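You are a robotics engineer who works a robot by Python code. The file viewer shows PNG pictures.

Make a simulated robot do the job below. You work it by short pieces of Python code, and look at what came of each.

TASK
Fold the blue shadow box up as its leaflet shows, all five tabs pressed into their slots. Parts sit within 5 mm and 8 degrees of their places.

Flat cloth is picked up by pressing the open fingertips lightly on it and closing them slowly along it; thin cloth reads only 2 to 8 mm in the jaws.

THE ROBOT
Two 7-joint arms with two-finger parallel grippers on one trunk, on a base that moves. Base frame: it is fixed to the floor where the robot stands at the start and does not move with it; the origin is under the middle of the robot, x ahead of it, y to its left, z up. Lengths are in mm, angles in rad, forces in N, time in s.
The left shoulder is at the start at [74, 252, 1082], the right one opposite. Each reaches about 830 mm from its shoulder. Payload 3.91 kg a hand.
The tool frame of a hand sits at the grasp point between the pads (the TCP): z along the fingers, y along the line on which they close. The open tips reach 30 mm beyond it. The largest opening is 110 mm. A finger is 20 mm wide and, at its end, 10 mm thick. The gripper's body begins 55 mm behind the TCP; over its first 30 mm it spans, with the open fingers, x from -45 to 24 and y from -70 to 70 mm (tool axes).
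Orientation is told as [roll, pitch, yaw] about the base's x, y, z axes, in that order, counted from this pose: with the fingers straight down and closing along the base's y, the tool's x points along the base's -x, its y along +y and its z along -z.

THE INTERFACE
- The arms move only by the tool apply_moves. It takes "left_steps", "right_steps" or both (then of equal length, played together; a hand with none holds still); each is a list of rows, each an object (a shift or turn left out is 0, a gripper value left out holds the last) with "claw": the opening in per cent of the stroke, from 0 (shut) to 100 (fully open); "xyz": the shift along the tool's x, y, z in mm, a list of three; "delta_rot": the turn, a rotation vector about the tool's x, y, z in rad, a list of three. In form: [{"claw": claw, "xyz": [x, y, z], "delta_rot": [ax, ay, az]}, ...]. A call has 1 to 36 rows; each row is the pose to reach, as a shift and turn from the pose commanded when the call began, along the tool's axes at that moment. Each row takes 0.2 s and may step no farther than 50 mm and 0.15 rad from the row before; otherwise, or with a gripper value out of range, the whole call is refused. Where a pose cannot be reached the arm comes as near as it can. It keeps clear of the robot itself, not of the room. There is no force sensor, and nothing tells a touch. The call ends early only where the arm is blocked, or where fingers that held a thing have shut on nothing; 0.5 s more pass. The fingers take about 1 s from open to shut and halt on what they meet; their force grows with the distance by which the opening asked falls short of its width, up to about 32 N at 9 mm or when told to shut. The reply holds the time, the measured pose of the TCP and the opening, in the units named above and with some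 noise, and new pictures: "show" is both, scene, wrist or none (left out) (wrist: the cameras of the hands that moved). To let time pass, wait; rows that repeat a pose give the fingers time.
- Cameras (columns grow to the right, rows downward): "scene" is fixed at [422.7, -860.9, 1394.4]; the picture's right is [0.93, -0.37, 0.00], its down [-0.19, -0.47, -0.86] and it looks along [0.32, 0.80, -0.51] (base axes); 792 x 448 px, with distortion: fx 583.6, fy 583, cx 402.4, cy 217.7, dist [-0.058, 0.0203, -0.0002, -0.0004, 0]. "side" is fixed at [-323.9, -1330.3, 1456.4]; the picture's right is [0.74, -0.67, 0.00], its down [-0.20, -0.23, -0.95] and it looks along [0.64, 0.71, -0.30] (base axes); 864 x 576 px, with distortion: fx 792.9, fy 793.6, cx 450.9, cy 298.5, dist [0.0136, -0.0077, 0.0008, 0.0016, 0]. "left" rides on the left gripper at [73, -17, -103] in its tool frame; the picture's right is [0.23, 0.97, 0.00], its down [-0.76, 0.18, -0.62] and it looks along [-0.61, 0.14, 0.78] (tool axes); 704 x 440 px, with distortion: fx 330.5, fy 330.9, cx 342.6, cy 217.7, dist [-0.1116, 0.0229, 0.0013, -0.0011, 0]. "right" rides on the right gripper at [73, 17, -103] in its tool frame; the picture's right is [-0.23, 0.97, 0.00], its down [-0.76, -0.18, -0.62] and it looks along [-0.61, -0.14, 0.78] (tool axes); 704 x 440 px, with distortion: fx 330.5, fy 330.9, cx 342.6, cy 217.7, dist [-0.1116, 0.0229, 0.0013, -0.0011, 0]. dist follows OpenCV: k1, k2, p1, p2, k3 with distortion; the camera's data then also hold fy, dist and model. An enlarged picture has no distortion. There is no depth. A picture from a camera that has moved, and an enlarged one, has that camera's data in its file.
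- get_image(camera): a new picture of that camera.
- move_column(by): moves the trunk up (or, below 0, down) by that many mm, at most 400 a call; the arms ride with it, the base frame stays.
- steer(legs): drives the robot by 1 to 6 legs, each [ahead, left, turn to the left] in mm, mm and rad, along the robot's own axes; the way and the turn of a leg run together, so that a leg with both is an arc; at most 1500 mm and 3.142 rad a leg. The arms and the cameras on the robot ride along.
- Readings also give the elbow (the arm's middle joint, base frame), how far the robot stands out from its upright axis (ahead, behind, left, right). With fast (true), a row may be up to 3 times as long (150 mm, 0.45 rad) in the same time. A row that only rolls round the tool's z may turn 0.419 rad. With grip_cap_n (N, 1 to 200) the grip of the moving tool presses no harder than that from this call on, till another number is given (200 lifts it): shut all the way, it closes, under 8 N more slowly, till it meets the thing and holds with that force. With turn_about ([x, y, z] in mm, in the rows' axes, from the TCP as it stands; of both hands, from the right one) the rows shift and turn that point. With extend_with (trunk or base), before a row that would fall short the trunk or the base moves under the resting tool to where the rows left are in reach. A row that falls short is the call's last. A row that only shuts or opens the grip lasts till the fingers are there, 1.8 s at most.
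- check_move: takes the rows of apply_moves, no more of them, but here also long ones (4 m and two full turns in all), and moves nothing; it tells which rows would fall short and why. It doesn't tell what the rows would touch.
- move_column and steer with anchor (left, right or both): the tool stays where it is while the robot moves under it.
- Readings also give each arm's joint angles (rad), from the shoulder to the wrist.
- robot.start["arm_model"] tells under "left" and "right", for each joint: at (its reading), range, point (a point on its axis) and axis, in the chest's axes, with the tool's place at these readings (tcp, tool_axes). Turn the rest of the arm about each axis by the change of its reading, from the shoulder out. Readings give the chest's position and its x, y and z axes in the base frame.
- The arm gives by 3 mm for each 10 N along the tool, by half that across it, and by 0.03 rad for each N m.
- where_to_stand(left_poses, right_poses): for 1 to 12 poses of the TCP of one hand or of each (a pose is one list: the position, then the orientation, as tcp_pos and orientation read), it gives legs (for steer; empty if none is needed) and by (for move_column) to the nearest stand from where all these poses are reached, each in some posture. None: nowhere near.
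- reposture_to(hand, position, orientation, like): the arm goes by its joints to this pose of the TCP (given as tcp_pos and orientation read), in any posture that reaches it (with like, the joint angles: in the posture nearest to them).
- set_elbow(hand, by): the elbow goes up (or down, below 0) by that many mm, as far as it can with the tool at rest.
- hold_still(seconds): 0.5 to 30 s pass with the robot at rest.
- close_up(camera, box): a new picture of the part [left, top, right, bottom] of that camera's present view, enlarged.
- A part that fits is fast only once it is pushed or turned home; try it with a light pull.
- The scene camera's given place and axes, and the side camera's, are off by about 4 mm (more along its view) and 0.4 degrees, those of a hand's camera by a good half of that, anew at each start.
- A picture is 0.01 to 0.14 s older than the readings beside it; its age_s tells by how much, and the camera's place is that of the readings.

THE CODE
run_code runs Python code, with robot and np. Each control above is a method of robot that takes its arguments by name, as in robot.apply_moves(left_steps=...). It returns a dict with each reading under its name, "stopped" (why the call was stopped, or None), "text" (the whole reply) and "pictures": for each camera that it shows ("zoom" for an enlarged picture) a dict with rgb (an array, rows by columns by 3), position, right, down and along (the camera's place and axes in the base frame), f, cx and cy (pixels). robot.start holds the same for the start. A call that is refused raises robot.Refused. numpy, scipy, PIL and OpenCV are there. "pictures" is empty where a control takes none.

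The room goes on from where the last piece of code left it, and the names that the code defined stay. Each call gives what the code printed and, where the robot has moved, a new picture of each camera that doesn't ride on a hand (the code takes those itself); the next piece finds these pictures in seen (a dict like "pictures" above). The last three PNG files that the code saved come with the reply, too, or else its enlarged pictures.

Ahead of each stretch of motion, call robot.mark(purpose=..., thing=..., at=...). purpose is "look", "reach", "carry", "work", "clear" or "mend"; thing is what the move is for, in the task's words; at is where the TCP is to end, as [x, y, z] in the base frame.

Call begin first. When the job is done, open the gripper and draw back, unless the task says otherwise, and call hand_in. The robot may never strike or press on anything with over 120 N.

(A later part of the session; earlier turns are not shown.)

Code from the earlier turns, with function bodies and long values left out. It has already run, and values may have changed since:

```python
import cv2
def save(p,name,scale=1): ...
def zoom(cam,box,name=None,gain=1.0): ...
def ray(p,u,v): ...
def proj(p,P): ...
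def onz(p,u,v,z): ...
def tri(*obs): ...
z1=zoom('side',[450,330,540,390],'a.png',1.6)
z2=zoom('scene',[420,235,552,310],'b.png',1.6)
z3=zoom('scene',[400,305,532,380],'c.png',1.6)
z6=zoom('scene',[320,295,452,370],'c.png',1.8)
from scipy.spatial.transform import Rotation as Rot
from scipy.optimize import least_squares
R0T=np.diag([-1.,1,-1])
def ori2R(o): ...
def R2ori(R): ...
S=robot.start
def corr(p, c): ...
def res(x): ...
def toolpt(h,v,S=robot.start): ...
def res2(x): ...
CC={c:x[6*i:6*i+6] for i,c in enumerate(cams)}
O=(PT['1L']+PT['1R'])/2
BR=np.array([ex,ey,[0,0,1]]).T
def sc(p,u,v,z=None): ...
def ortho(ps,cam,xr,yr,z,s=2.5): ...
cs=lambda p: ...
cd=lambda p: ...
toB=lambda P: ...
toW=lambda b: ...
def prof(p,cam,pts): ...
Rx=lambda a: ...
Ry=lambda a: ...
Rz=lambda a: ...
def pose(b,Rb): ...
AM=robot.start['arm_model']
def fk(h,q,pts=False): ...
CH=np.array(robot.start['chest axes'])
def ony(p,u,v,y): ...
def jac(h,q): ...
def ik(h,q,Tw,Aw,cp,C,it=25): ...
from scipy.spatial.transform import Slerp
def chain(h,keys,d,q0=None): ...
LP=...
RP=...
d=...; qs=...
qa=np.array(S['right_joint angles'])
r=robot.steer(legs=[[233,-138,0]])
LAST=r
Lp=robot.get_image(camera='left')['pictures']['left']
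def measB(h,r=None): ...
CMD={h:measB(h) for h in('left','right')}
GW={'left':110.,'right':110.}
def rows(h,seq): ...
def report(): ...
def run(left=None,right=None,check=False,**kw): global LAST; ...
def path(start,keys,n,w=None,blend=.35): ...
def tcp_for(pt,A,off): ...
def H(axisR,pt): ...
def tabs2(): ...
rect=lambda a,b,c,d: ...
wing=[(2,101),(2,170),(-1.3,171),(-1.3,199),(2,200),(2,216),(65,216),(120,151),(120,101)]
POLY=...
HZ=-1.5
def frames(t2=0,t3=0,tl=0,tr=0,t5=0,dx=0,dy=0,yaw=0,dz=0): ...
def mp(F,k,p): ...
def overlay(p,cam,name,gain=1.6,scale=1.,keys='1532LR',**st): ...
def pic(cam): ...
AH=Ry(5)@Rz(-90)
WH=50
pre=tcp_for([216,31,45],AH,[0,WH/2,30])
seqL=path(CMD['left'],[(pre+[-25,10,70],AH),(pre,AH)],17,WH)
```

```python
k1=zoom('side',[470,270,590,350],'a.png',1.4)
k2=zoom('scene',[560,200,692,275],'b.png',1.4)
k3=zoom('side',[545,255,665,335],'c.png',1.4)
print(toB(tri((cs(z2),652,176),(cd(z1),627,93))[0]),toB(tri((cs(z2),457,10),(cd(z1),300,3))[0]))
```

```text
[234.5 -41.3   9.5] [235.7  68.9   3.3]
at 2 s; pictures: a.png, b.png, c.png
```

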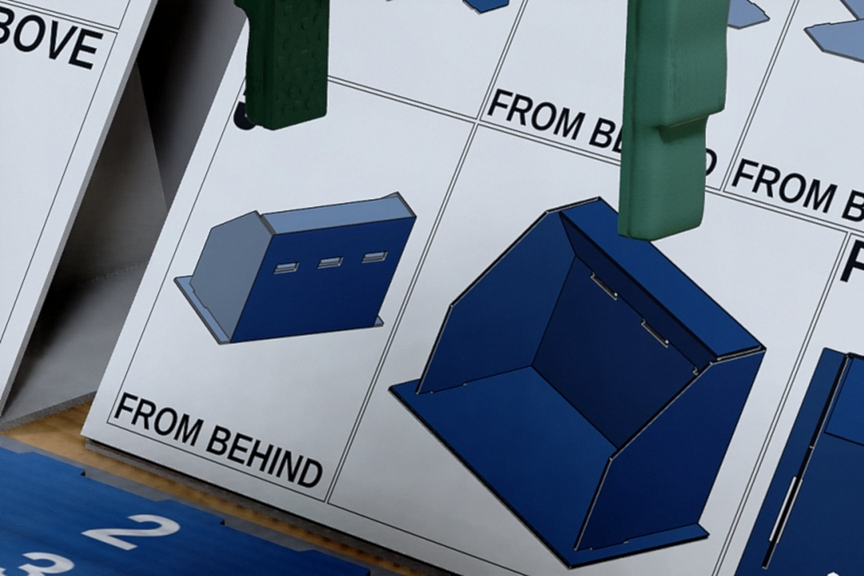

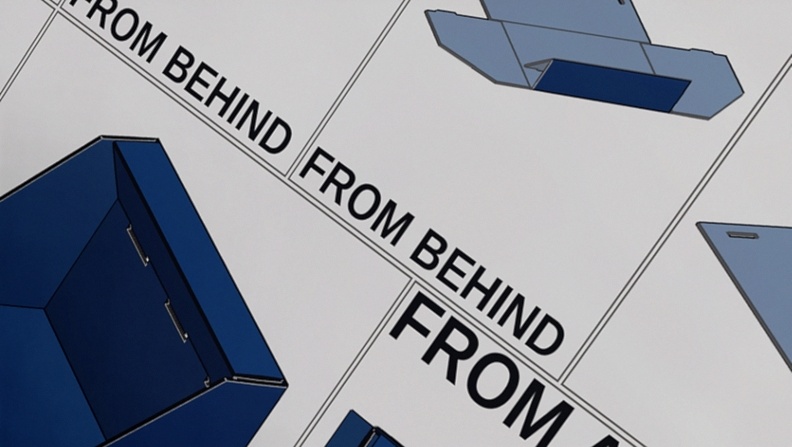

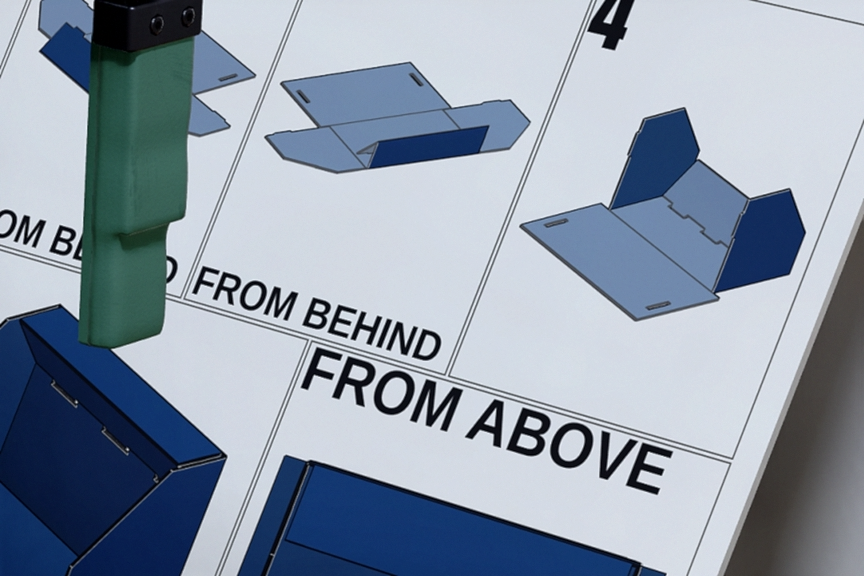

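```python
Q=np.array([toB(tri(*o)[0]) for o in [((cs(z2),652,176),(cd(z1),627,93)),((cs(k2),101,136),(cd(k1),546,211)),((cs(k2),288,384),(cd(k1),766,348)),((cs(k2),414,279),(cd(k3),309,338)),((cs(k2),696,222),(cd(k3),520,226)),((cs(k2),425,10),(cd(k3),265,132)),((cs(z2),457,10),(cd(z1),300,3))]])
co=np.linalg.lstsq(np.c_[np.ones(len(Q)),Q[:,1:]],Q[:,0],rcond=None)[0]; print(co.round(3).tolist(),Q[:,0]-np.c_[np.ones(len(Q)),Q[:,1:]]@co, 'leaflet x at z79,y7:',co@[1,7,79])
AH=Ry(4.5)@Rz(-90); WH=56
pre=tcp_for([215.5,31,40],AH,[0,WH/2,30])
robot.mark(purpose='reach',thing='flap 2 of the shadow box',at=list(toW(pre)))
run(left=path(CMD['left'],[(pre+[-25,10,70],AH),(pre,AH)],17,WH))
Lp=pic('left'); overlay(Lp,'left','a.png',1.5,1.6)
```

```text
[231.629, 0.027, 0.531] [-1.1  1.9  0.  -1.1  1.7 -2.   0.5] leaflet x at z79,y7: 273.79616264685853
t 6.1 stopped: None
left at [188.7  31.4  71.5] err [-1.2  0.4 -0.6] rot err [-0.1  0.  -0.1] w 56.0 q [2.06, -0.04, -1.52, 0.61, 1.54, -1.62, -0.89]
right at [ -41.6 -322.2  273. ] err [-0.1  0.1  0.3] rot err [-0.  -0.1  0. ] w 110.0 q [0.16, 2.29, 0.61, 1.96, 2.23, -1.43, 0.69]
at 6 s; pictures: scene, side, a.png
```

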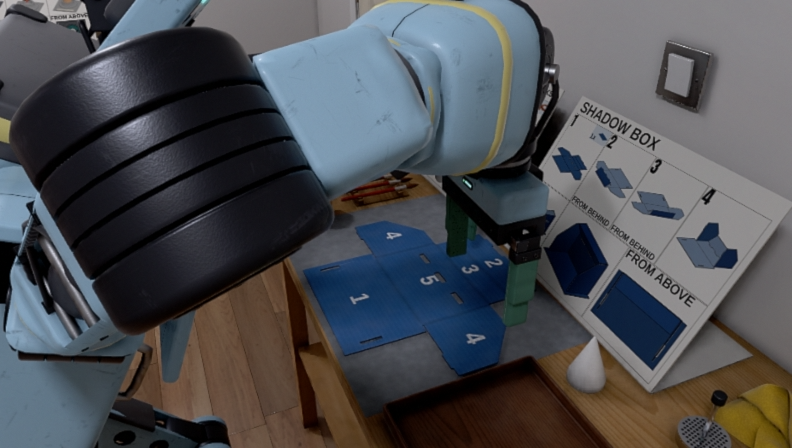

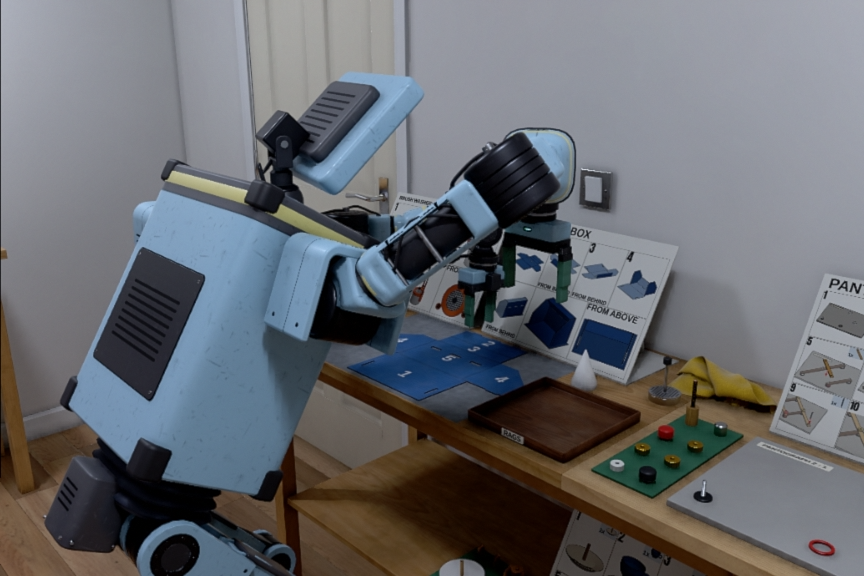

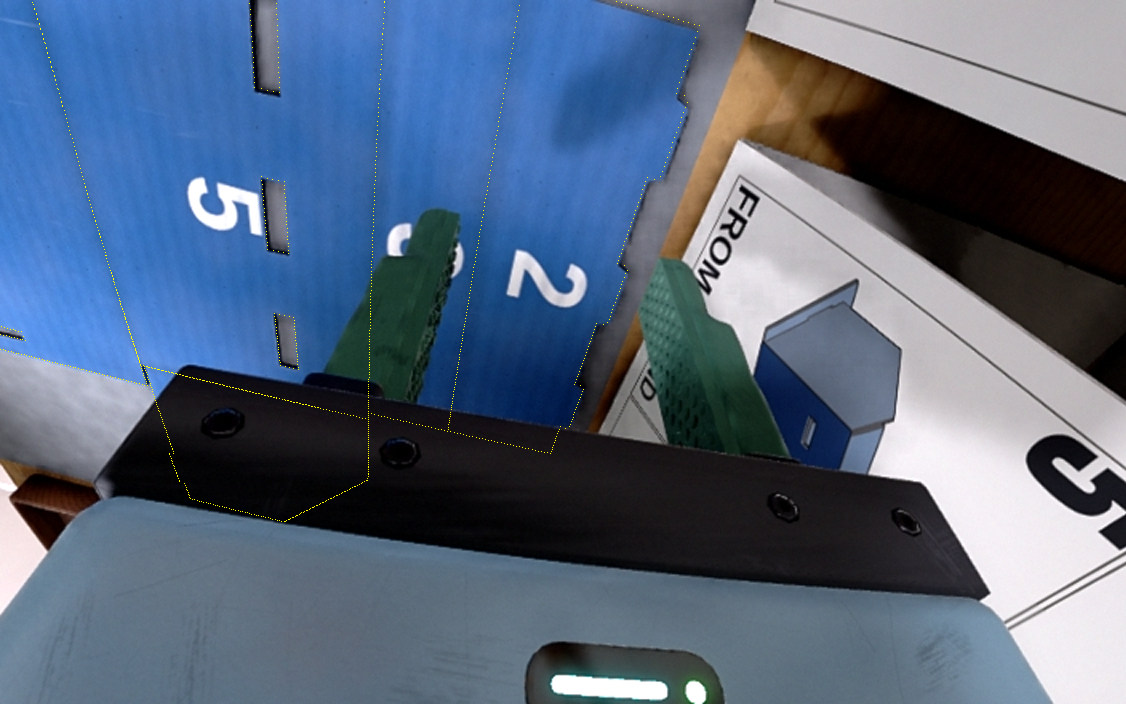

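```python
AP=Ry(-48)
pp=pose([65,-45,95],AP)
robot.mark(purpose='reach',thing='panel 3 of the shadow box',at=pp[:3])
r=robot.reposture_to(hand='right',position=[float(v) for v in pp[:3]],orientation=[float(v) for v in pp[3:]],like=[2.2,0.35,-1.9,2.0,0.7,-1.45,1.85]); LAST=r; print(r['text'])
print(robot.get_image(camera='right').keys())
Rp=pic('right'); overlay(Rp,'right','a.png',1.8,1.6)
```

```text
Traceback (most recent call last):
  File "code20", line 5, in <module>
    r=robot.reposture_to(hand='right',position=[float(v) for v in pp[:3]],orientation=[float(v) for v in pp[3:]],like=[2.2,0.35,-1.9,2.0,0.7,-1.45,1.85]); LAST=r; print(r['text'])
Refused: it found no way there; nothing moved
at 6 s; pictures: scene, side
```

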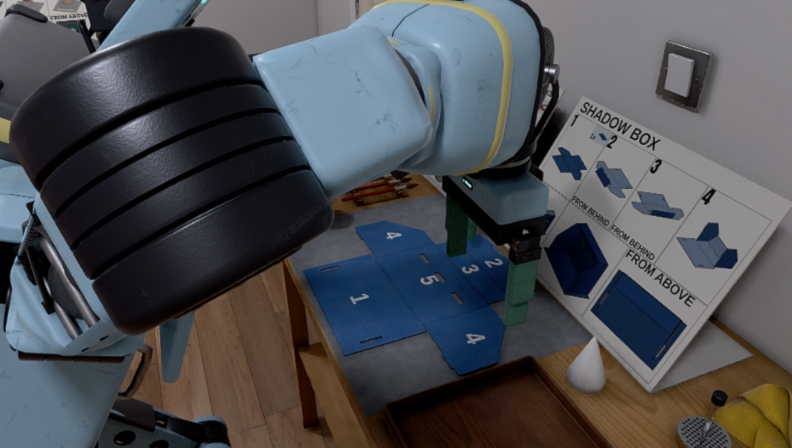

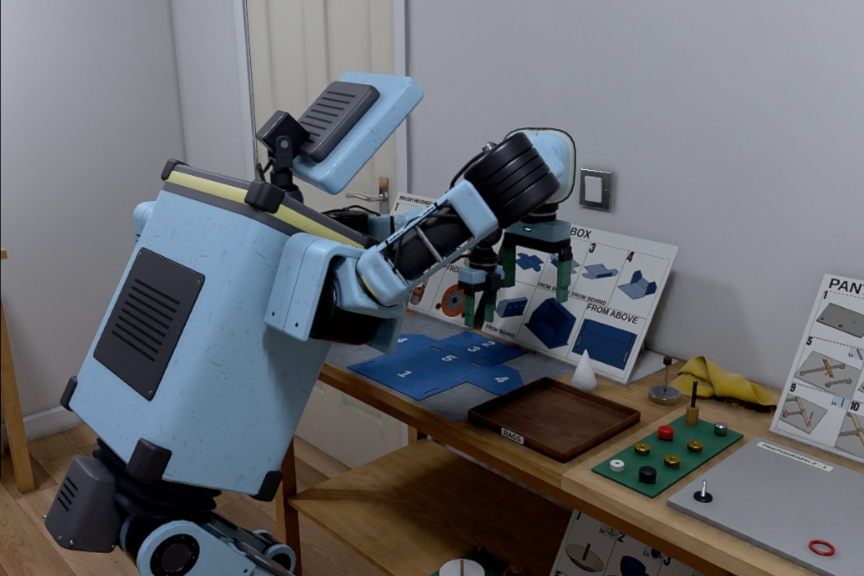

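```python
def chest(): return np.array(LAST['chest position']),np.array(LAST['chest axes'])
cp,C=chest(); qa=np.array(LAST['right_joint angles'])
for b,p in [([65,-45,95],-48),([50,-100,110],-42),([40,-150,120],-35),([30,-200,130],-30),([20,-250,150],-25)]:
  for seed in ([2.2,0.35,-1.9,2.0,0.7,-1.45,1.85],[1.8,0.6,-1.5,2.0,0.9,-1.45,1.6]):
    pp=pose(b,Ry(p)); q,e,P=ik('right',seed,np.array(pp[:3]),ori2R(pp[3:]),cp,C,40)
    Ts=np.array([C.T@jac('right',qa+(q-qa)*s)[0]+cp for s in np.linspace(0,1,21)]); a,bb=Ts[0],Ts[-1]; u=np.clip((Ts-a)@(bb-a)/((bb-a)@(bb-a)),0,1)
    print(b,q.round(2).tolist(),'e %.1f'%e,'dev %.0f'%np.linalg.norm(Ts-a-u[:,None]*(bb-a),axis=1).max(),'minz %.0f sink %.0f'%(Ts[:,2].min(),bb[2]-Ts[:,2].min()))
```

```text
[65, -45, 95] [2.22, 0.33, -1.87, 2.03, 0.71, -1.45, 1.84] e 0.0 dev 224 minz 842 sink 55
[65, -45, 95] [1.98, 0.37, -1.63, 2.03, 0.58, -1.59, 1.64] e 0.0 dev 242 minz 829 sink 69
[50, -100, 110] [2.28, 0.51, -1.85, 2.15, 0.84, -1.4, 1.74] e 0.0 dev 200 minz 873 sink 40
[50, -100, 110] [1.98, 0.55, -1.53, 2.15, 0.73, -1.59, 1.54] e 0.0 dev 217 minz 859 sink 53
[40, -150, 120] [2.34, 0.68, -1.85, 2.19, 1.02, -1.33, 1.59] e 0.0 dev 184 minz 895 sink 27
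[40, -150, 120] [2.0, 0.7, -1.47, 2.19, 0.91, -1.56, 1.43] e 0.0 dev 197 minz 885 sink 37
[30, -200, 130] [2.42, 0.83, -1.88, 2.22, 1.16, -1.28, 1.44] e 0.0 dev 174 minz 912 sink 20
[30, -200, 130] [2.02, 0.85, -1.42, 2.22, 1.06, -1.54, 1.31] e 0.0 dev 184 minz 906 sink 26
[20, -250, 150] [2.53, 0.97, -1.92, 2.21, 1.35, -1.27, 1.24] e 0.0 dev 168 minz 934 sink 19
[20, -250, 150] [2.04, 0.99, -1.35, 2.21, 1.24, -1.55, 1.16] e 0.0 dev 173 minz 932 sink 20
at 6 s; pictures: none, as the robot has not moved
```

```python
pp=pose([35,-175,128],Ry(-33))
robot.mark(purpose='reach',thing='panel 3 of the shadow box',at=pp[:3])
r=robot.reposture_to(hand='right',position=[float(v) for v in pp[:3]],orientation=[float(v) for v in pp[3:]],like=[2.36,0.75,-1.85,2.2,1.09,-1.3,1.52]); LAST=r; print(r['text'])
print(robot.get_image(camera='right').keys())
Rp=pic('right'); overlay(Rp,'right','a.png',1.8,1.6)
```

```text
t: 11.6
left_tcp_pos: [887.7, -92.6, 873.8]
left_orientation: [-0.078, -0.001, -1.541]
left_grip_width: 56.0
left_joint angles: [2.068, -0.035, -1.513, 0.616, 1.546, -1.627, -0.888]
left_elbow: [637.8, 68.5, 1069.2]
right_tcp_pos: [739.3, -303.4, 931.4]
right_orientation: [-0.001, -0.579, 0.03]
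right_grip_width: 110.0
right_joint angles: [2.334, 0.771, -1.785, 2.22, 1.075, -1.356, 1.501]
right_elbow: [562.3, -602.7, 1131.6]
trunk travel left (down, up): [-346.0, 168.0]
robot x, y, heading: [232.7, -144.2, 0.004]
stands out: [723.0, 308.0, 309.0, 532.0]
chest position: [290.1, -141.0, 1090.6]
chest axes: [[0.8562, -0.0011, -0.5166], [0.0013, 1.0, 0.0], [0.5166, -0.0007, 0.8562]]
dict_keys(['stopped', 'text', 'taken', 'pictures'])
at 12 s; pictures: scene, side, a.png
```

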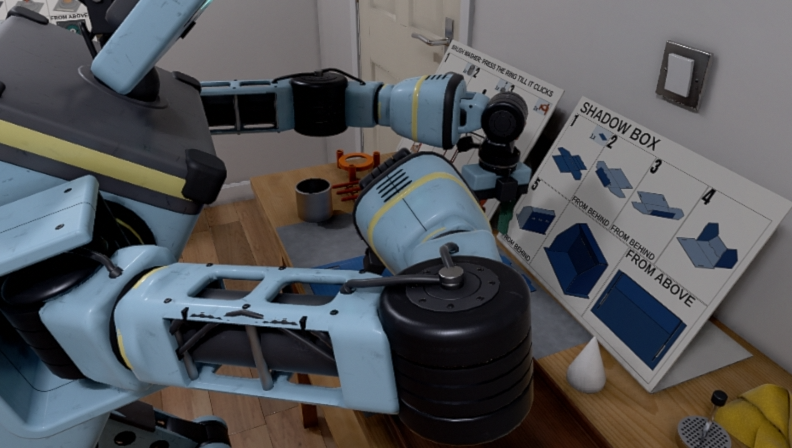

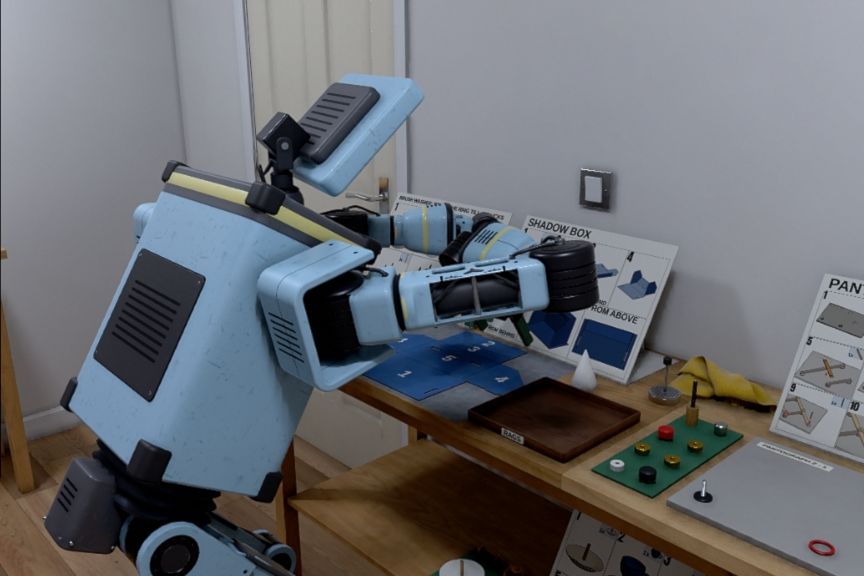

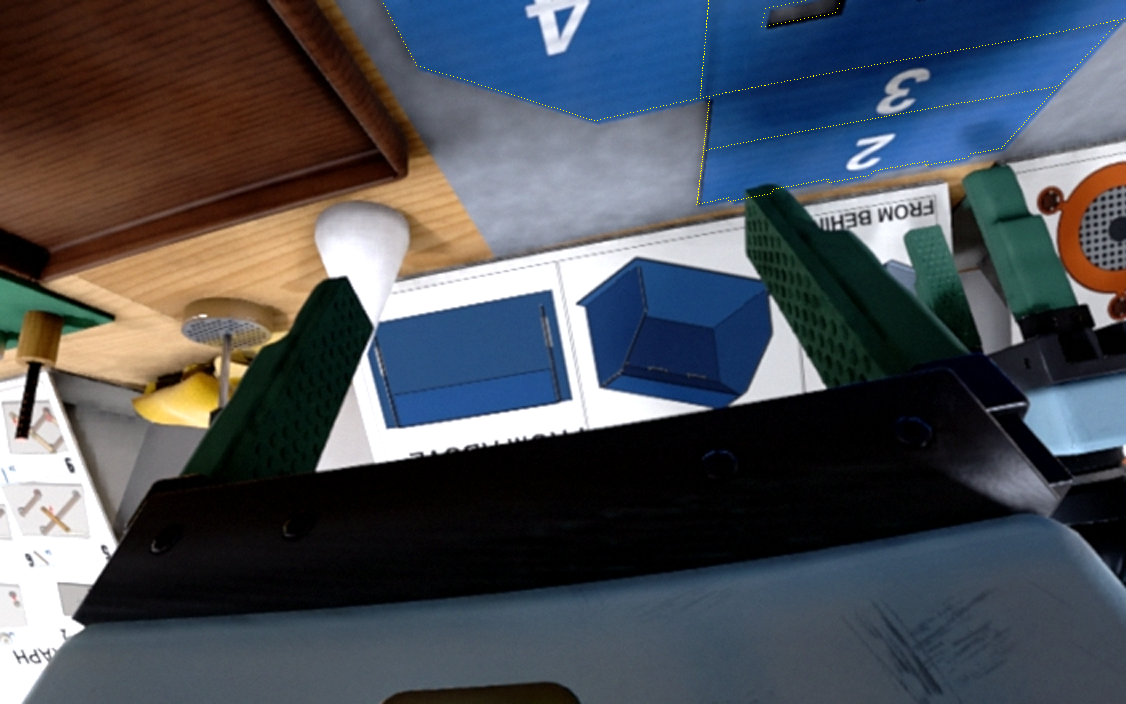

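```python
def camavg(h,n=8):
    ps=[pic(h) for i in range(n)]
    P=np.array([p['position'] for p in ps]); A=Rot.from_matrix([np.array([p['right'],p['down'],p['along']]).T for p in ps]).mean().as_matrix()
    return P.mean(0),A,P.std(0)
for h in('left','right'):
    P,A,s=camavg(h); T=np.array(LAST[h+'_tcp_pos']); R=ori2R(LAST[h+'_orientation']); print(h,(R.T@(P-T)).round(2).tolist(),s.round(2).tolist(),(R.T@A).round(4).tolist())
CMD['right']=(np.array([35,-175,128.]),Ry(-33)); report()
pinT=tcp_for([132,0,3],AP,[10,0,30]); print(pinT)
seqR=path(CMD['right'],[(pinT+[-22,-12,35],AP),(pinT,AP)],10)
hookT=tcp_for([216.5,31,1],AH,[0,WH/2,30])
seqL=path(CMD['left'],[(hookT,AH)],10)
run(left=seqL,right=seqR,check=True)
arc=[(tcp_for([160+51*np.cos(a),31,-2+51*np.sin(a)],AH,[0,WH/2,30]),AH,None) for a in np.radians(np.arange(0,91,10))]
run(left=seqL+arc,right=seqR,check=True)
```

```text
left [73.12, -18.02, -104.49] [0.0, 0.0, 0.0] [[0.2273, -0.7624, -0.6059], [0.9738, 0.1765, 0.1432], [-0.0023, -0.6226, 0.7826]]
right [72.35, 17.31, -103.23] [0.0, 0.0, 0.0] [[-0.2265, -0.7607, -0.6083], [0.974, -0.1777, -0.1403], [-0.0013, -0.6243, 0.7812]]
left at [189.6  31.   71.4] err [-0.3 -0.  -0.7] rot err [-0.1 -0.  -0.1] w 56.0 q [2.07, -0.04, -1.51, 0.62, 1.55, -1.63, -0.89]
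right at [  34.8 -175.2  129. ] err [-0.2 -0.2  1. ] rot err [-0.  -0.2 -0.1] w 110.0 q [2.33, 0.77, -1.78, 2.22, 1.08, -1.36, 1.5]
[116.4   0.   30.5]
every row is in reach
every row is in reach
at 12 s; pictures: scene, side
```

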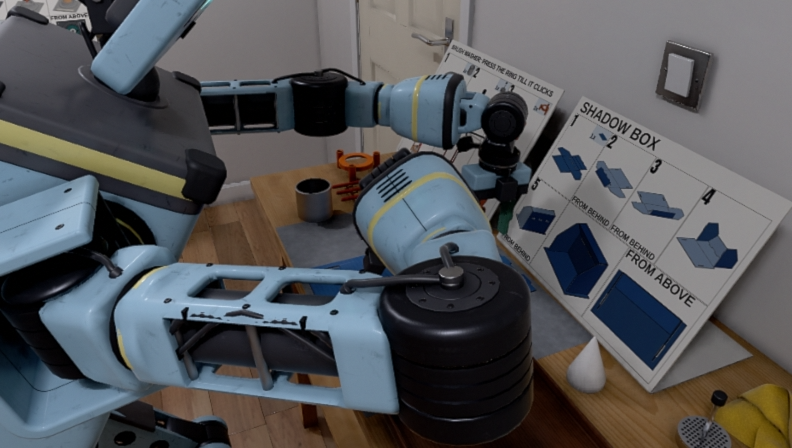

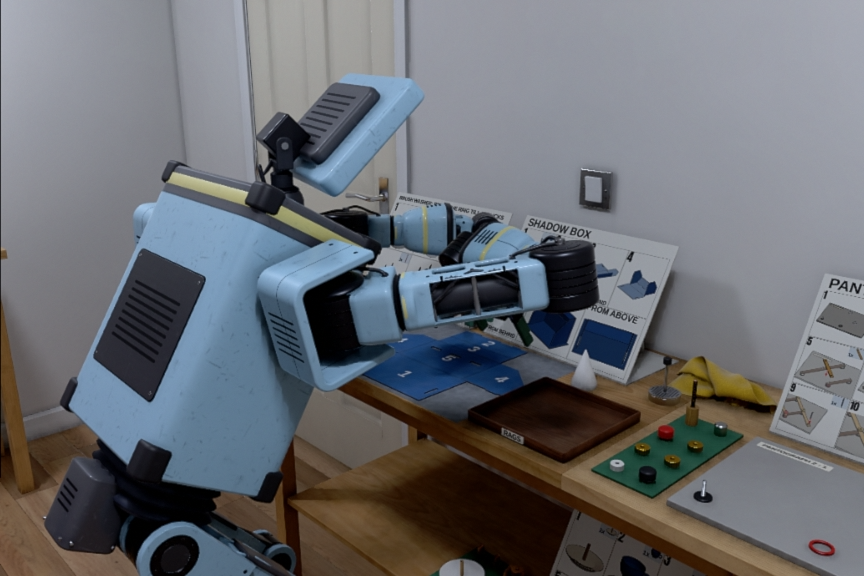

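```python
robot.mark(purpose='reach',thing='flap 2 and panel 3 of the shadow box',at=list(toW(hookT)))
r=run(left=seqL,right=seqR,show='wrist')
Lp=r['pictures']['left'];Rp=r['pictures']['right']
overlay(Lp,'left','a.png',1.5,1.6); overlay(Rp,'right','b.png',1.8,1.6)
sz=zoom('side',[430,300,550,380],'c.png',1.6)
for h in('left','right'):
    p=r['pictures'][h]; T=np.array(LAST[h+'_tcp_pos']); R=ori2R(LAST[h+'_orientation']); print(h,(R.T@(p['position']-T)).round(2).tolist(),p['position']-pic(h)['position'])
```

```text
t 14.1 stopped: None
left at [191.5  29.9  32.9] err [ 0.5 -1.1 -0.2] rot err [-0.1 -0.  -0.1] w 56.0 q [2.0, -0.07, -1.52, 0.55, 1.51, -1.57, -0.93]
right at [116.9   1.2  31. ] err [0.5 1.2 0.5] rot err [ 0.  -0.1 -0.2] w 110.0 q [2.05, 0.17, -1.87, 1.7, 0.6, -1.34, 1.77]
left [73.13, -18.05, -100.97] [0. 0. 0.]
right [72.93, 15.62, -104.27] [0. 0. 0.]
at 14 s; pictures: scene, side, a.png, b.png, c.png
```

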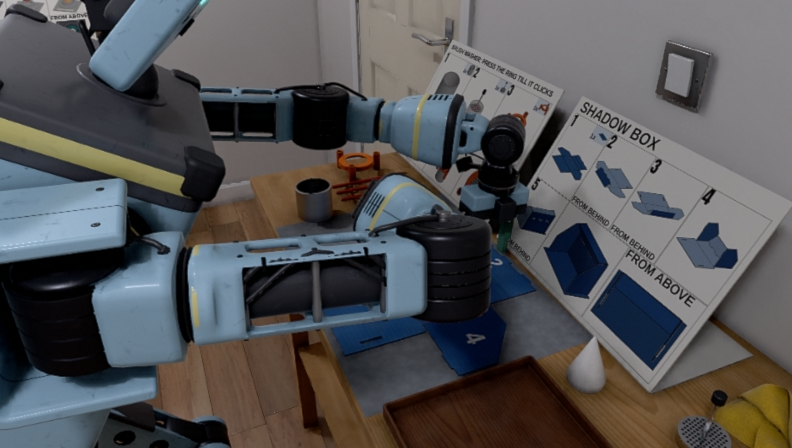

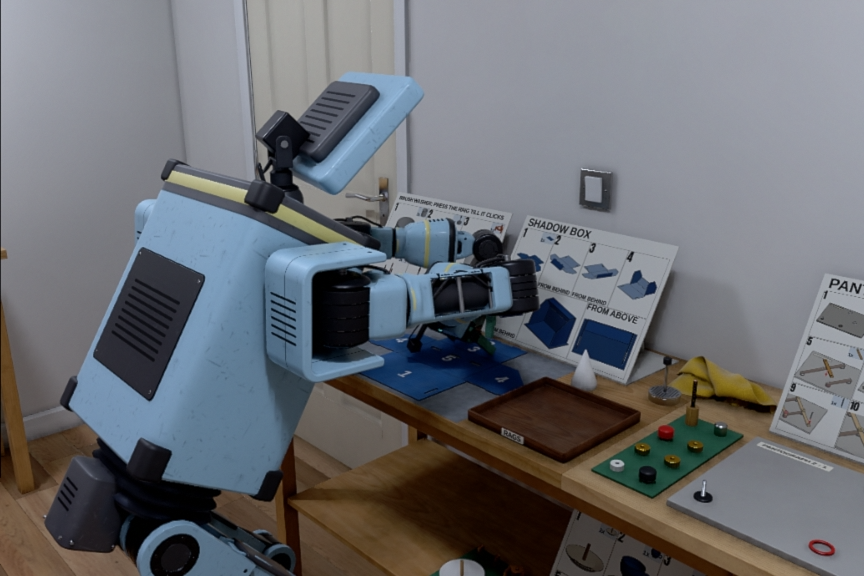

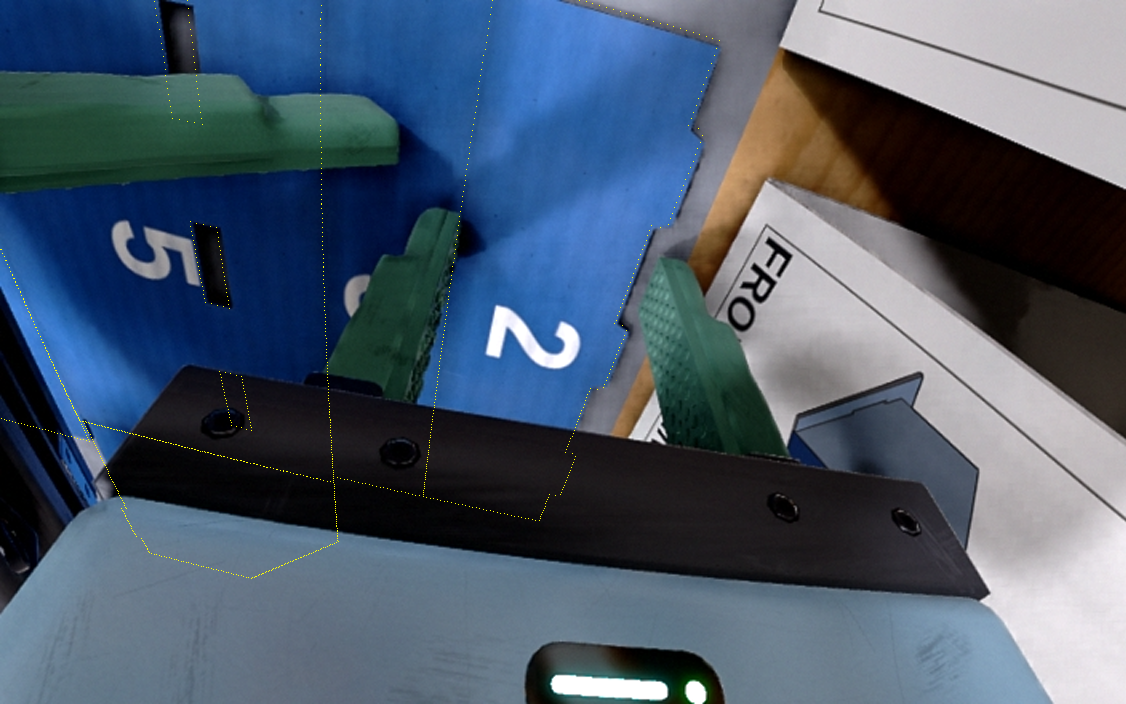

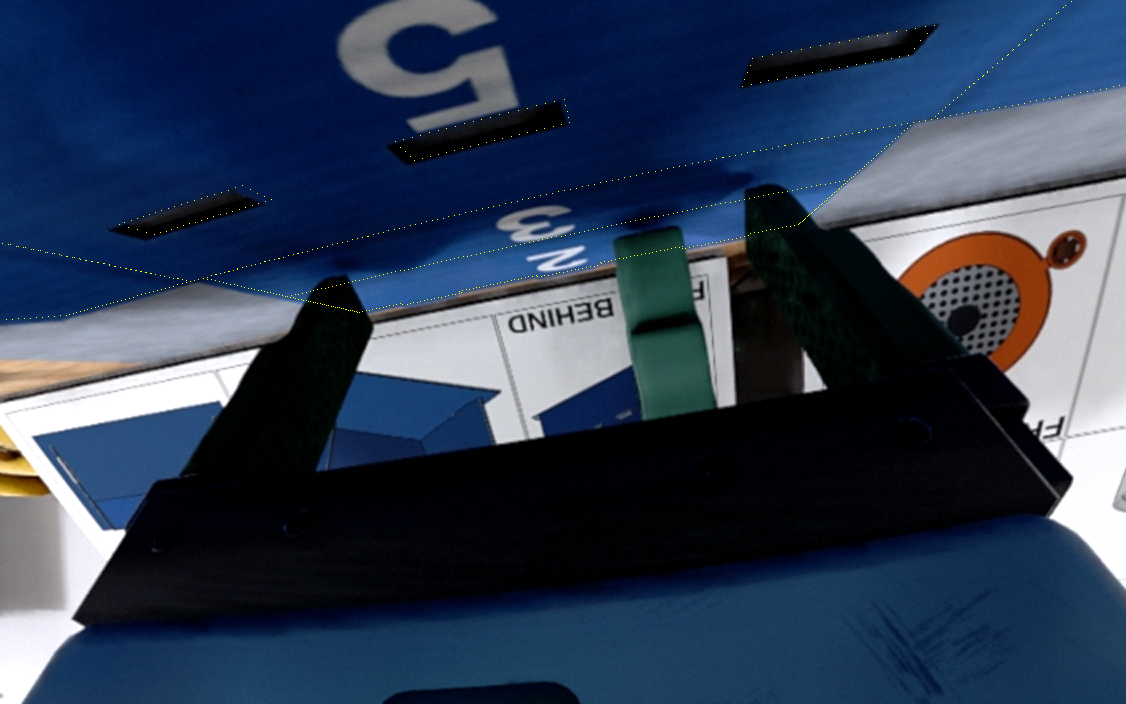

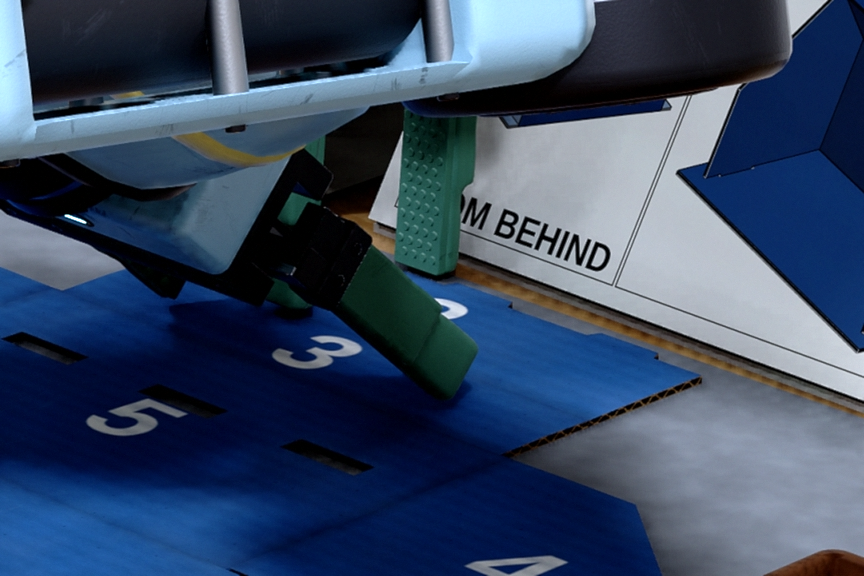

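```python
CAMT={'left':np.array([73,-17.2,-103.]),'right':np.array([73,17.2,-103.])}
def _cr(s):
    a=np.array([-.6071,.1424*s,.7818]); r=np.array([.2283*s,.9736,0]); a/=np.linalg.norm(a); r-=a*(a@r); r/=np.linalg.norm(r); return np.array([r,np.cross(a,r),a]).T
CAMR={'left':_cr(1),'right':_cr(-1)}
def withpose(p,h,T,A):
    q=dict(p); R=BR@A@R0T; q['position']=toW(T)+R@CAMT[h]; q['right'],q['down'],q['along']=(R@CAMR[h]).T; return q
def track(h,p0,pose0,p1,pose1,regs,z=0):
    """actual pose of hand at p1 (given pose0 at p0), by aligning flat regions of the blank"""
    P=np.concatenate([np.stack(np.meshgrid(np.arange(a,b,.5),np.arange(c,d,.5)),-1).reshape(-1,2) for a,b,c,d in regs]); P=np.c_[P,np.full(len(P),z)]@BR.T+O
    from scipy.ndimage import map_coordinates,gaussian_filter as gf
    x=np.zeros(6)
    for sg in(4,2,1):
        f=lambda p:(lambda g:gf(g,sg)-gf(g,4*sg))(np.log(p['rgb'].astype(float).mean(2)+8))
        g0,g1=f(p0),f(p1); uv=proj(corr(withpose(p0,h,*pose0),CC[h]),P); m=(uv[:,0]>15)&(uv[:,0]<690)&(uv[:,1]>15)&(uv[:,1]<425)
        v0=map_coordinates(g0,uv[m].T[::-1],order=1)
        def rr(x):
            uv=proj(corr(withpose(p1,h,pose1[0]+x[:3],Rot.from_rotvec(x[3:]/200).as_matrix()@pose1[1]),CC[h]),P[m]); return np.r_[map_coordinates(g1,uv.T[::-1],order=1,mode='nearest')-v0,x[3:]*.02]
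        x=least_squares(rr,x,diff_step=None,loss='soft_l1',f_scale=.05).x
    return x[:3],np.degrees(x[3:]/200)
ref={h:(p,CMD[h]) for h,p in(('left',Lp),('right',Rp))}
pinT=tcp_for([132,0,-4.5],AP,[10,0,30]); hookT=tcp_for([214.8,31,-3.4],AH,[0,WH/2,30])
robot.mark(purpose='reach',thing='flap 2 and panel 3 of the shadow box',at=list(toW(hookT)))
r=run(left=path(CMD['left'],[(hookT,AH)],3),right=path(CMD['right'],[(pinT,AP)],3),show='wrist')
Lp=pic('left');Rp=pic('right')
REGL=[(45,92,-20,20),(170,208,-15,15),(195,222,50,105)]; REGR=[(50,92,-85,85)]
print('left',track('left',*ref['left'],Lp,CMD['left'],REGL)); print('right',track('right',*ref['right'],Rp,CMD['right'],REGR))
zoom('left',[250,110,460,240],'a.png',1.6); zoom('right',[360,90,540,200],'b.png',2.2)
sz=zoom('side',[455,315,545,375],'c.png',1.6)
```

```text
t 15.0 stopped: None
left at [189.4  30.   30.3] err [ 0.1 -1.   1.6] rot err [-0.1 -0.4 -0.1] w 55.9 q [1.99, -0.06, -1.52, 0.57, 1.51, -1.56, -0.92]
right at [118.2   1.3  27.2] err [1.8 1.3 4.2] rot err [-0.  -0.6 -0.2] w 110.0 q [2.04, 0.17, -1.88, 1.69, 0.58, -1.33, 1.78]
left (array([-0. , -0.5,  2.3]), array([-0.1, -0.3, -0.1]))
right (array([0.4, 0.1, 3.5]), array([ 0. , -0.6,  0. ]))
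at 15 s; pictures: scene, side, a.png, b.png, c.png
```

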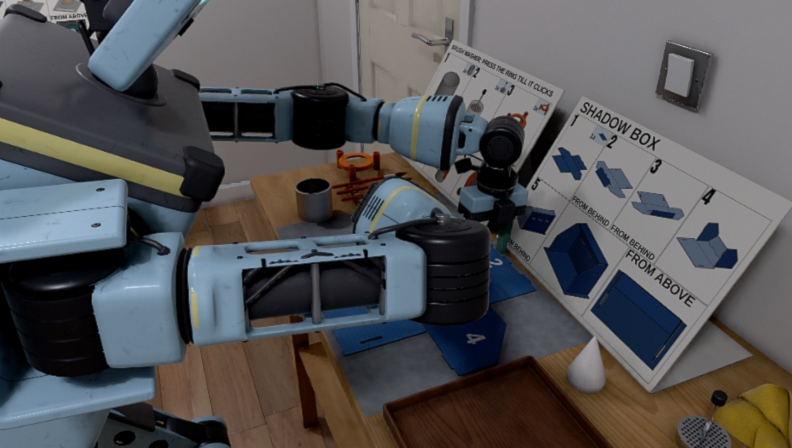

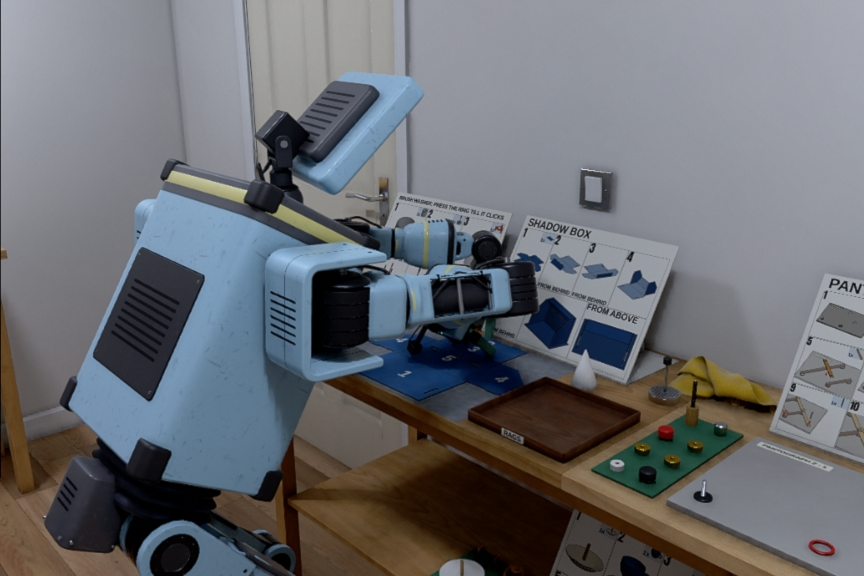

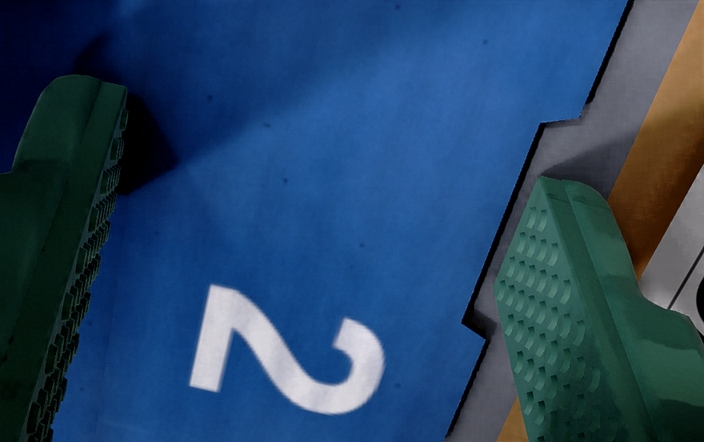

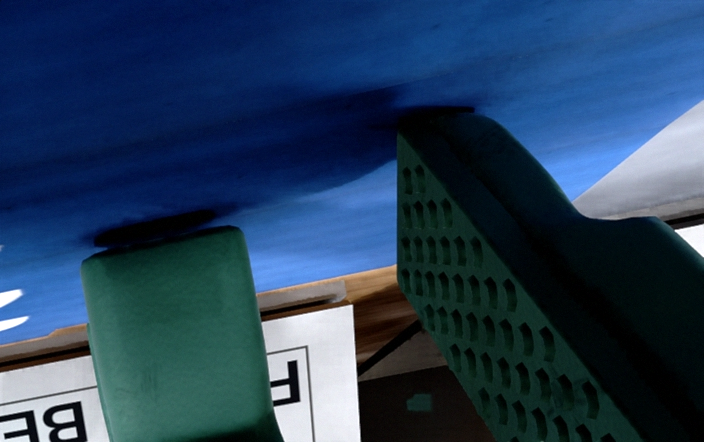

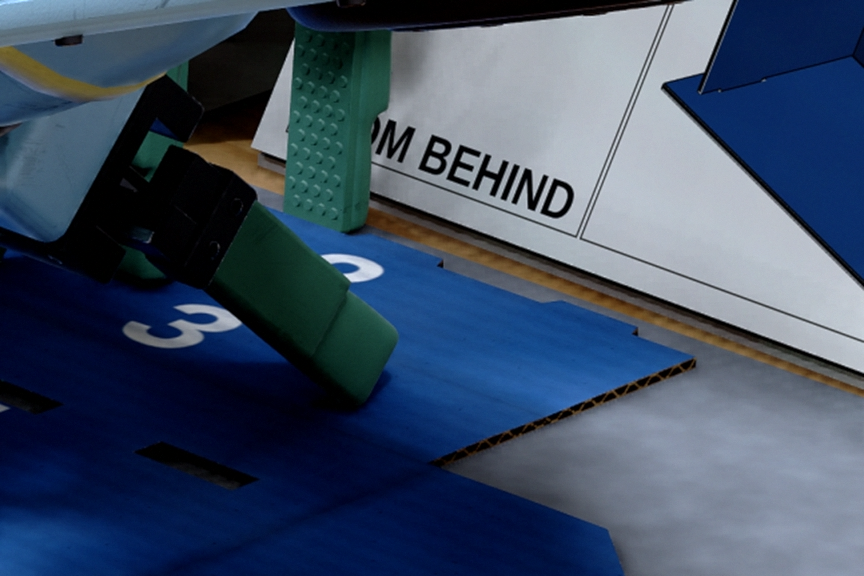

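```python
HX,HZc=160.8,-0.5
def hk(a,r,A=AH,w=WH,hx=HX): 
    a=np.radians(a); return (tcp_for([hx+r*np.cos(a),31,HZc+r*np.sin(a)],A,[0,w/2,30]),A,None)
seq=[hk(-1.3,52),hk(-1.3,50),hk(-1,49.8),hk(2,49.8),hk(7,49.8),hk(13,49.8),hk(20,49.8)]
robot.mark(purpose='work',thing='flap 2 of the shadow box',at=list(toW(seq[-1][0])))
r=run(left=seq)
Lp=pic('left');Rp=pic('right')
overlay(Lp,'left','a.png',1.5,1.6,t2=21,dz=.5); zoom('left',[350,130,450,230],'b.png',1.8)
sz=zoom('side',[455,315,545,375],'c.png',1.6)
```

```text
t 16.7 stopped: None
left at [181.4  32.6  48.9] err [-0.7  1.6  0.2] rot err [ 0.  -0.3  0.1] w 55.6 q [2.02, -0.0, -1.51, 0.69, 1.51, -1.6, -0.85]
right at [118.1   1.6  27.2] err [1.7 1.6 4.2] rot err [-0.  -0.6 -0.2] w 110.0 q [2.04, 0.17, -1.88, 1.69, 0.58, -1.33, 1.78]
at 17 s; pictures: scene, side, a.png, b.png, c.png
```

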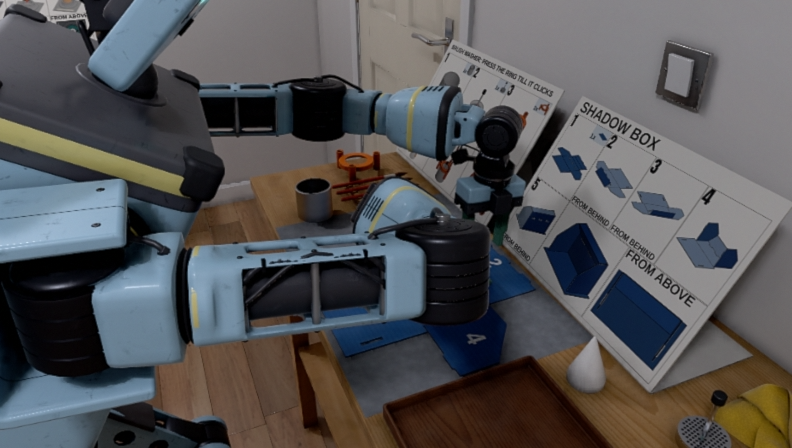

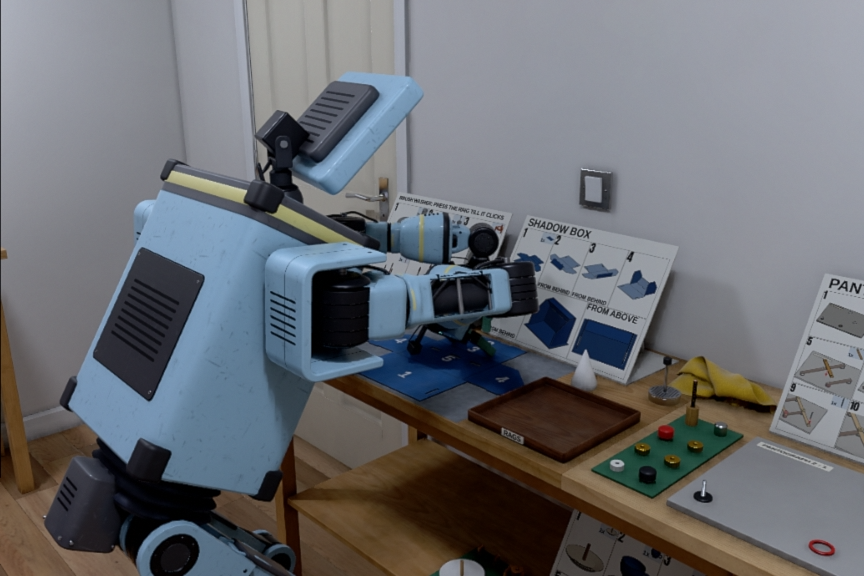

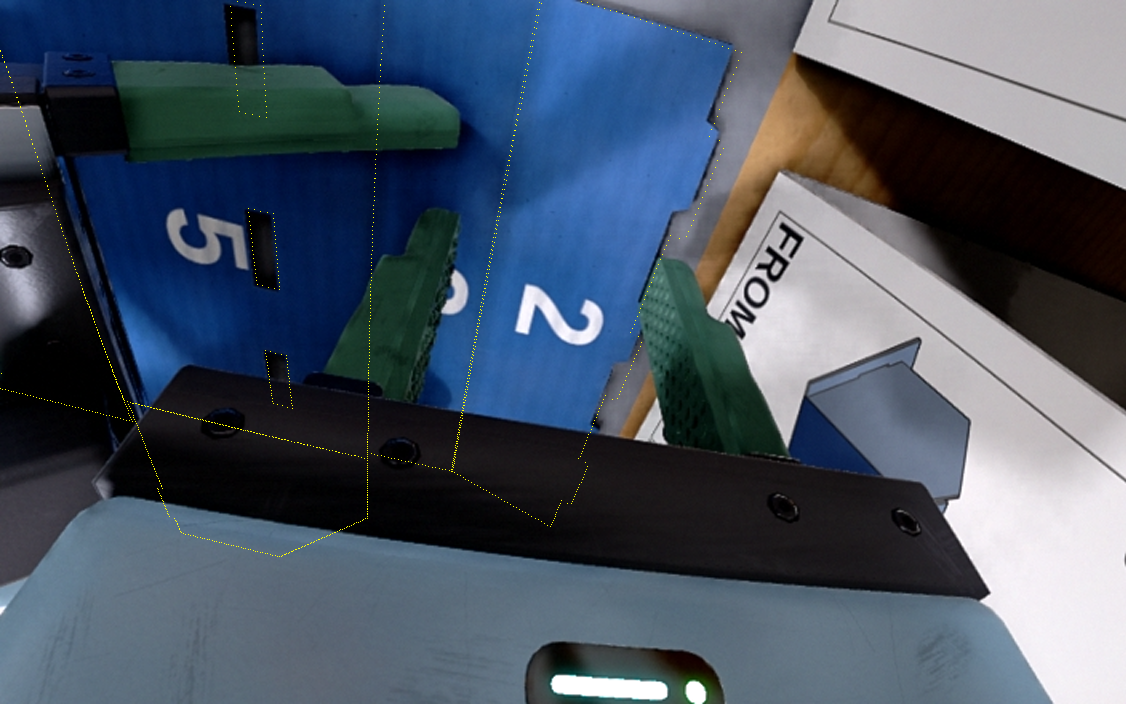

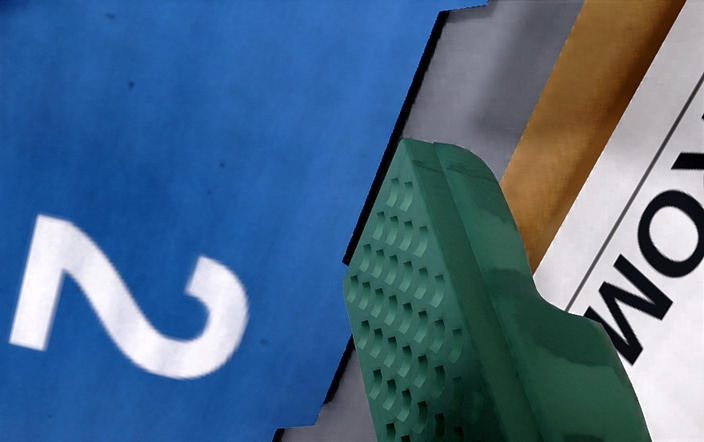

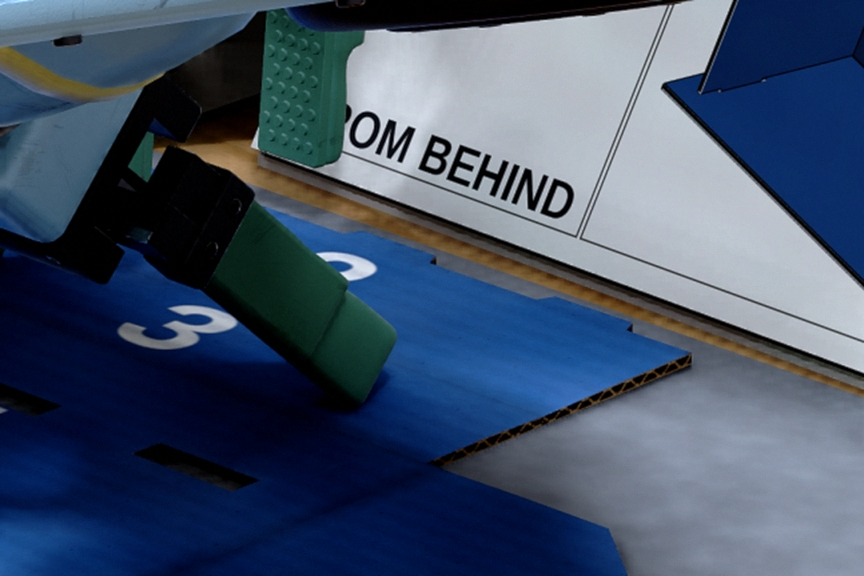

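```python
from scipy.ndimage import map_coordinates,gaussian_filter as gf
def align(p0,q0,p1,fn,P,nx,prior=None,sgs=(5,2.5,1.2)):
    x=np.zeros(nx); Hh,Ww=p0['rgb'].shape[:2]
    for sg in sgs:
        f=lambda p:(lambda g:gf(g,sg)-gf(g,4*sg))(np.log(p['rgb'].astype(float).mean(2)+8))
        g0,g1=f(p0),f(p1); uv=proj(q0,P@BR.T+O); m=(uv[:,0]>10)&(uv[:,0]<Ww-10)&(uv[:,1]>10)&(uv[:,1]<Hh-10)
        v0=map_coordinates(g0,uv[m].T[::-1],order=1)
        x=least_squares(lambda x:np.r_[map_coordinates(g1,fn(x,P[m]).T[::-1],order=1,mode='nearest')-v0,x*(prior if prior is not None else 0)],x,loss='soft_l1',f_scale=.05).x
    return x
grid=lambda regs,z=0,s=.5:(lambda P:np.c_[P,np.full(len(P),z)])(np.concatenate([np.stack(np.meshgrid(np.arange(a,b,s),np.arange(c,d,s)),-1).reshape(-1,2) for a,b,c,d in regs]))
G=grid([(48,70,5,75)]); LF=np.c_[co[0]+co[1]*G[:,0]+co[2]*G[:,1],G[:,0],G[:,1]]; ST=np.r_[LF,grid([(220,240,55,100)],-2.4)]
def htrack(h,rf,p1,P,pose1=None):
    pose1=pose1 or CMD[h]
    x=align(rf[0],corr(withpose(rf[0],h,*rf[1]),CC[h]),p1,lambda x,P:proj(corr(withpose(p1,h,pose1[0]+x[:3],Rot.from_rotvec(x[3:]/200).as_matrix()@pose1[1]),CC[h]),P@BR.T+O),P,6,np.r_[0,0,0,.5,.5,.5])
    return x[:3].round(2).tolist(),np.degrees(x[3:]/200).round(2).tolist()
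print('left vs room',htrack('left',ref['left'],Lp,ST))
print('left vs blank',track('left',*ref['left'],Lp,CMD['left'],REGL))
print('right vs blank',track('right',*ref['right'],Rp,CMD['right'],REGR))
z6b=zoom('scene',[320,295,452,370]); z3b=zoom('scene',[400,305,532,380]); z2b=zoom('scene',[420,235,552,310],'a.png',1.6)
for p0,p1,reg in((z6,z6b,[(-135,-60,-120,-95)]),(z3,z3b,[(-5,90,-222,-165)])):
    print(align(p0,cs(p0),p1,lambda x,P:proj(cs(p1),(P+[x[0],x[1],0])@BR.T+O),grid(reg),2,sgs=(10,5,2)))
zoom('side',[500,340,536,364],'b.png',1.8)
```

```text
left vs room ([-0.53, 0.97, 1.17], [-0.2, -0.12, -0.06])
left vs blank (array([ 1.5, -0.1,  0.7]), array([-0.1,  0.2, -0.7]))
right vs blank (array([1.7, 0.5, 3.4]), array([ 0. , -0.7, -0.6]))
[-0.1 -2.8]
[ 0.9 -1. ]
at 17 s; pictures: a.png, b.png
```

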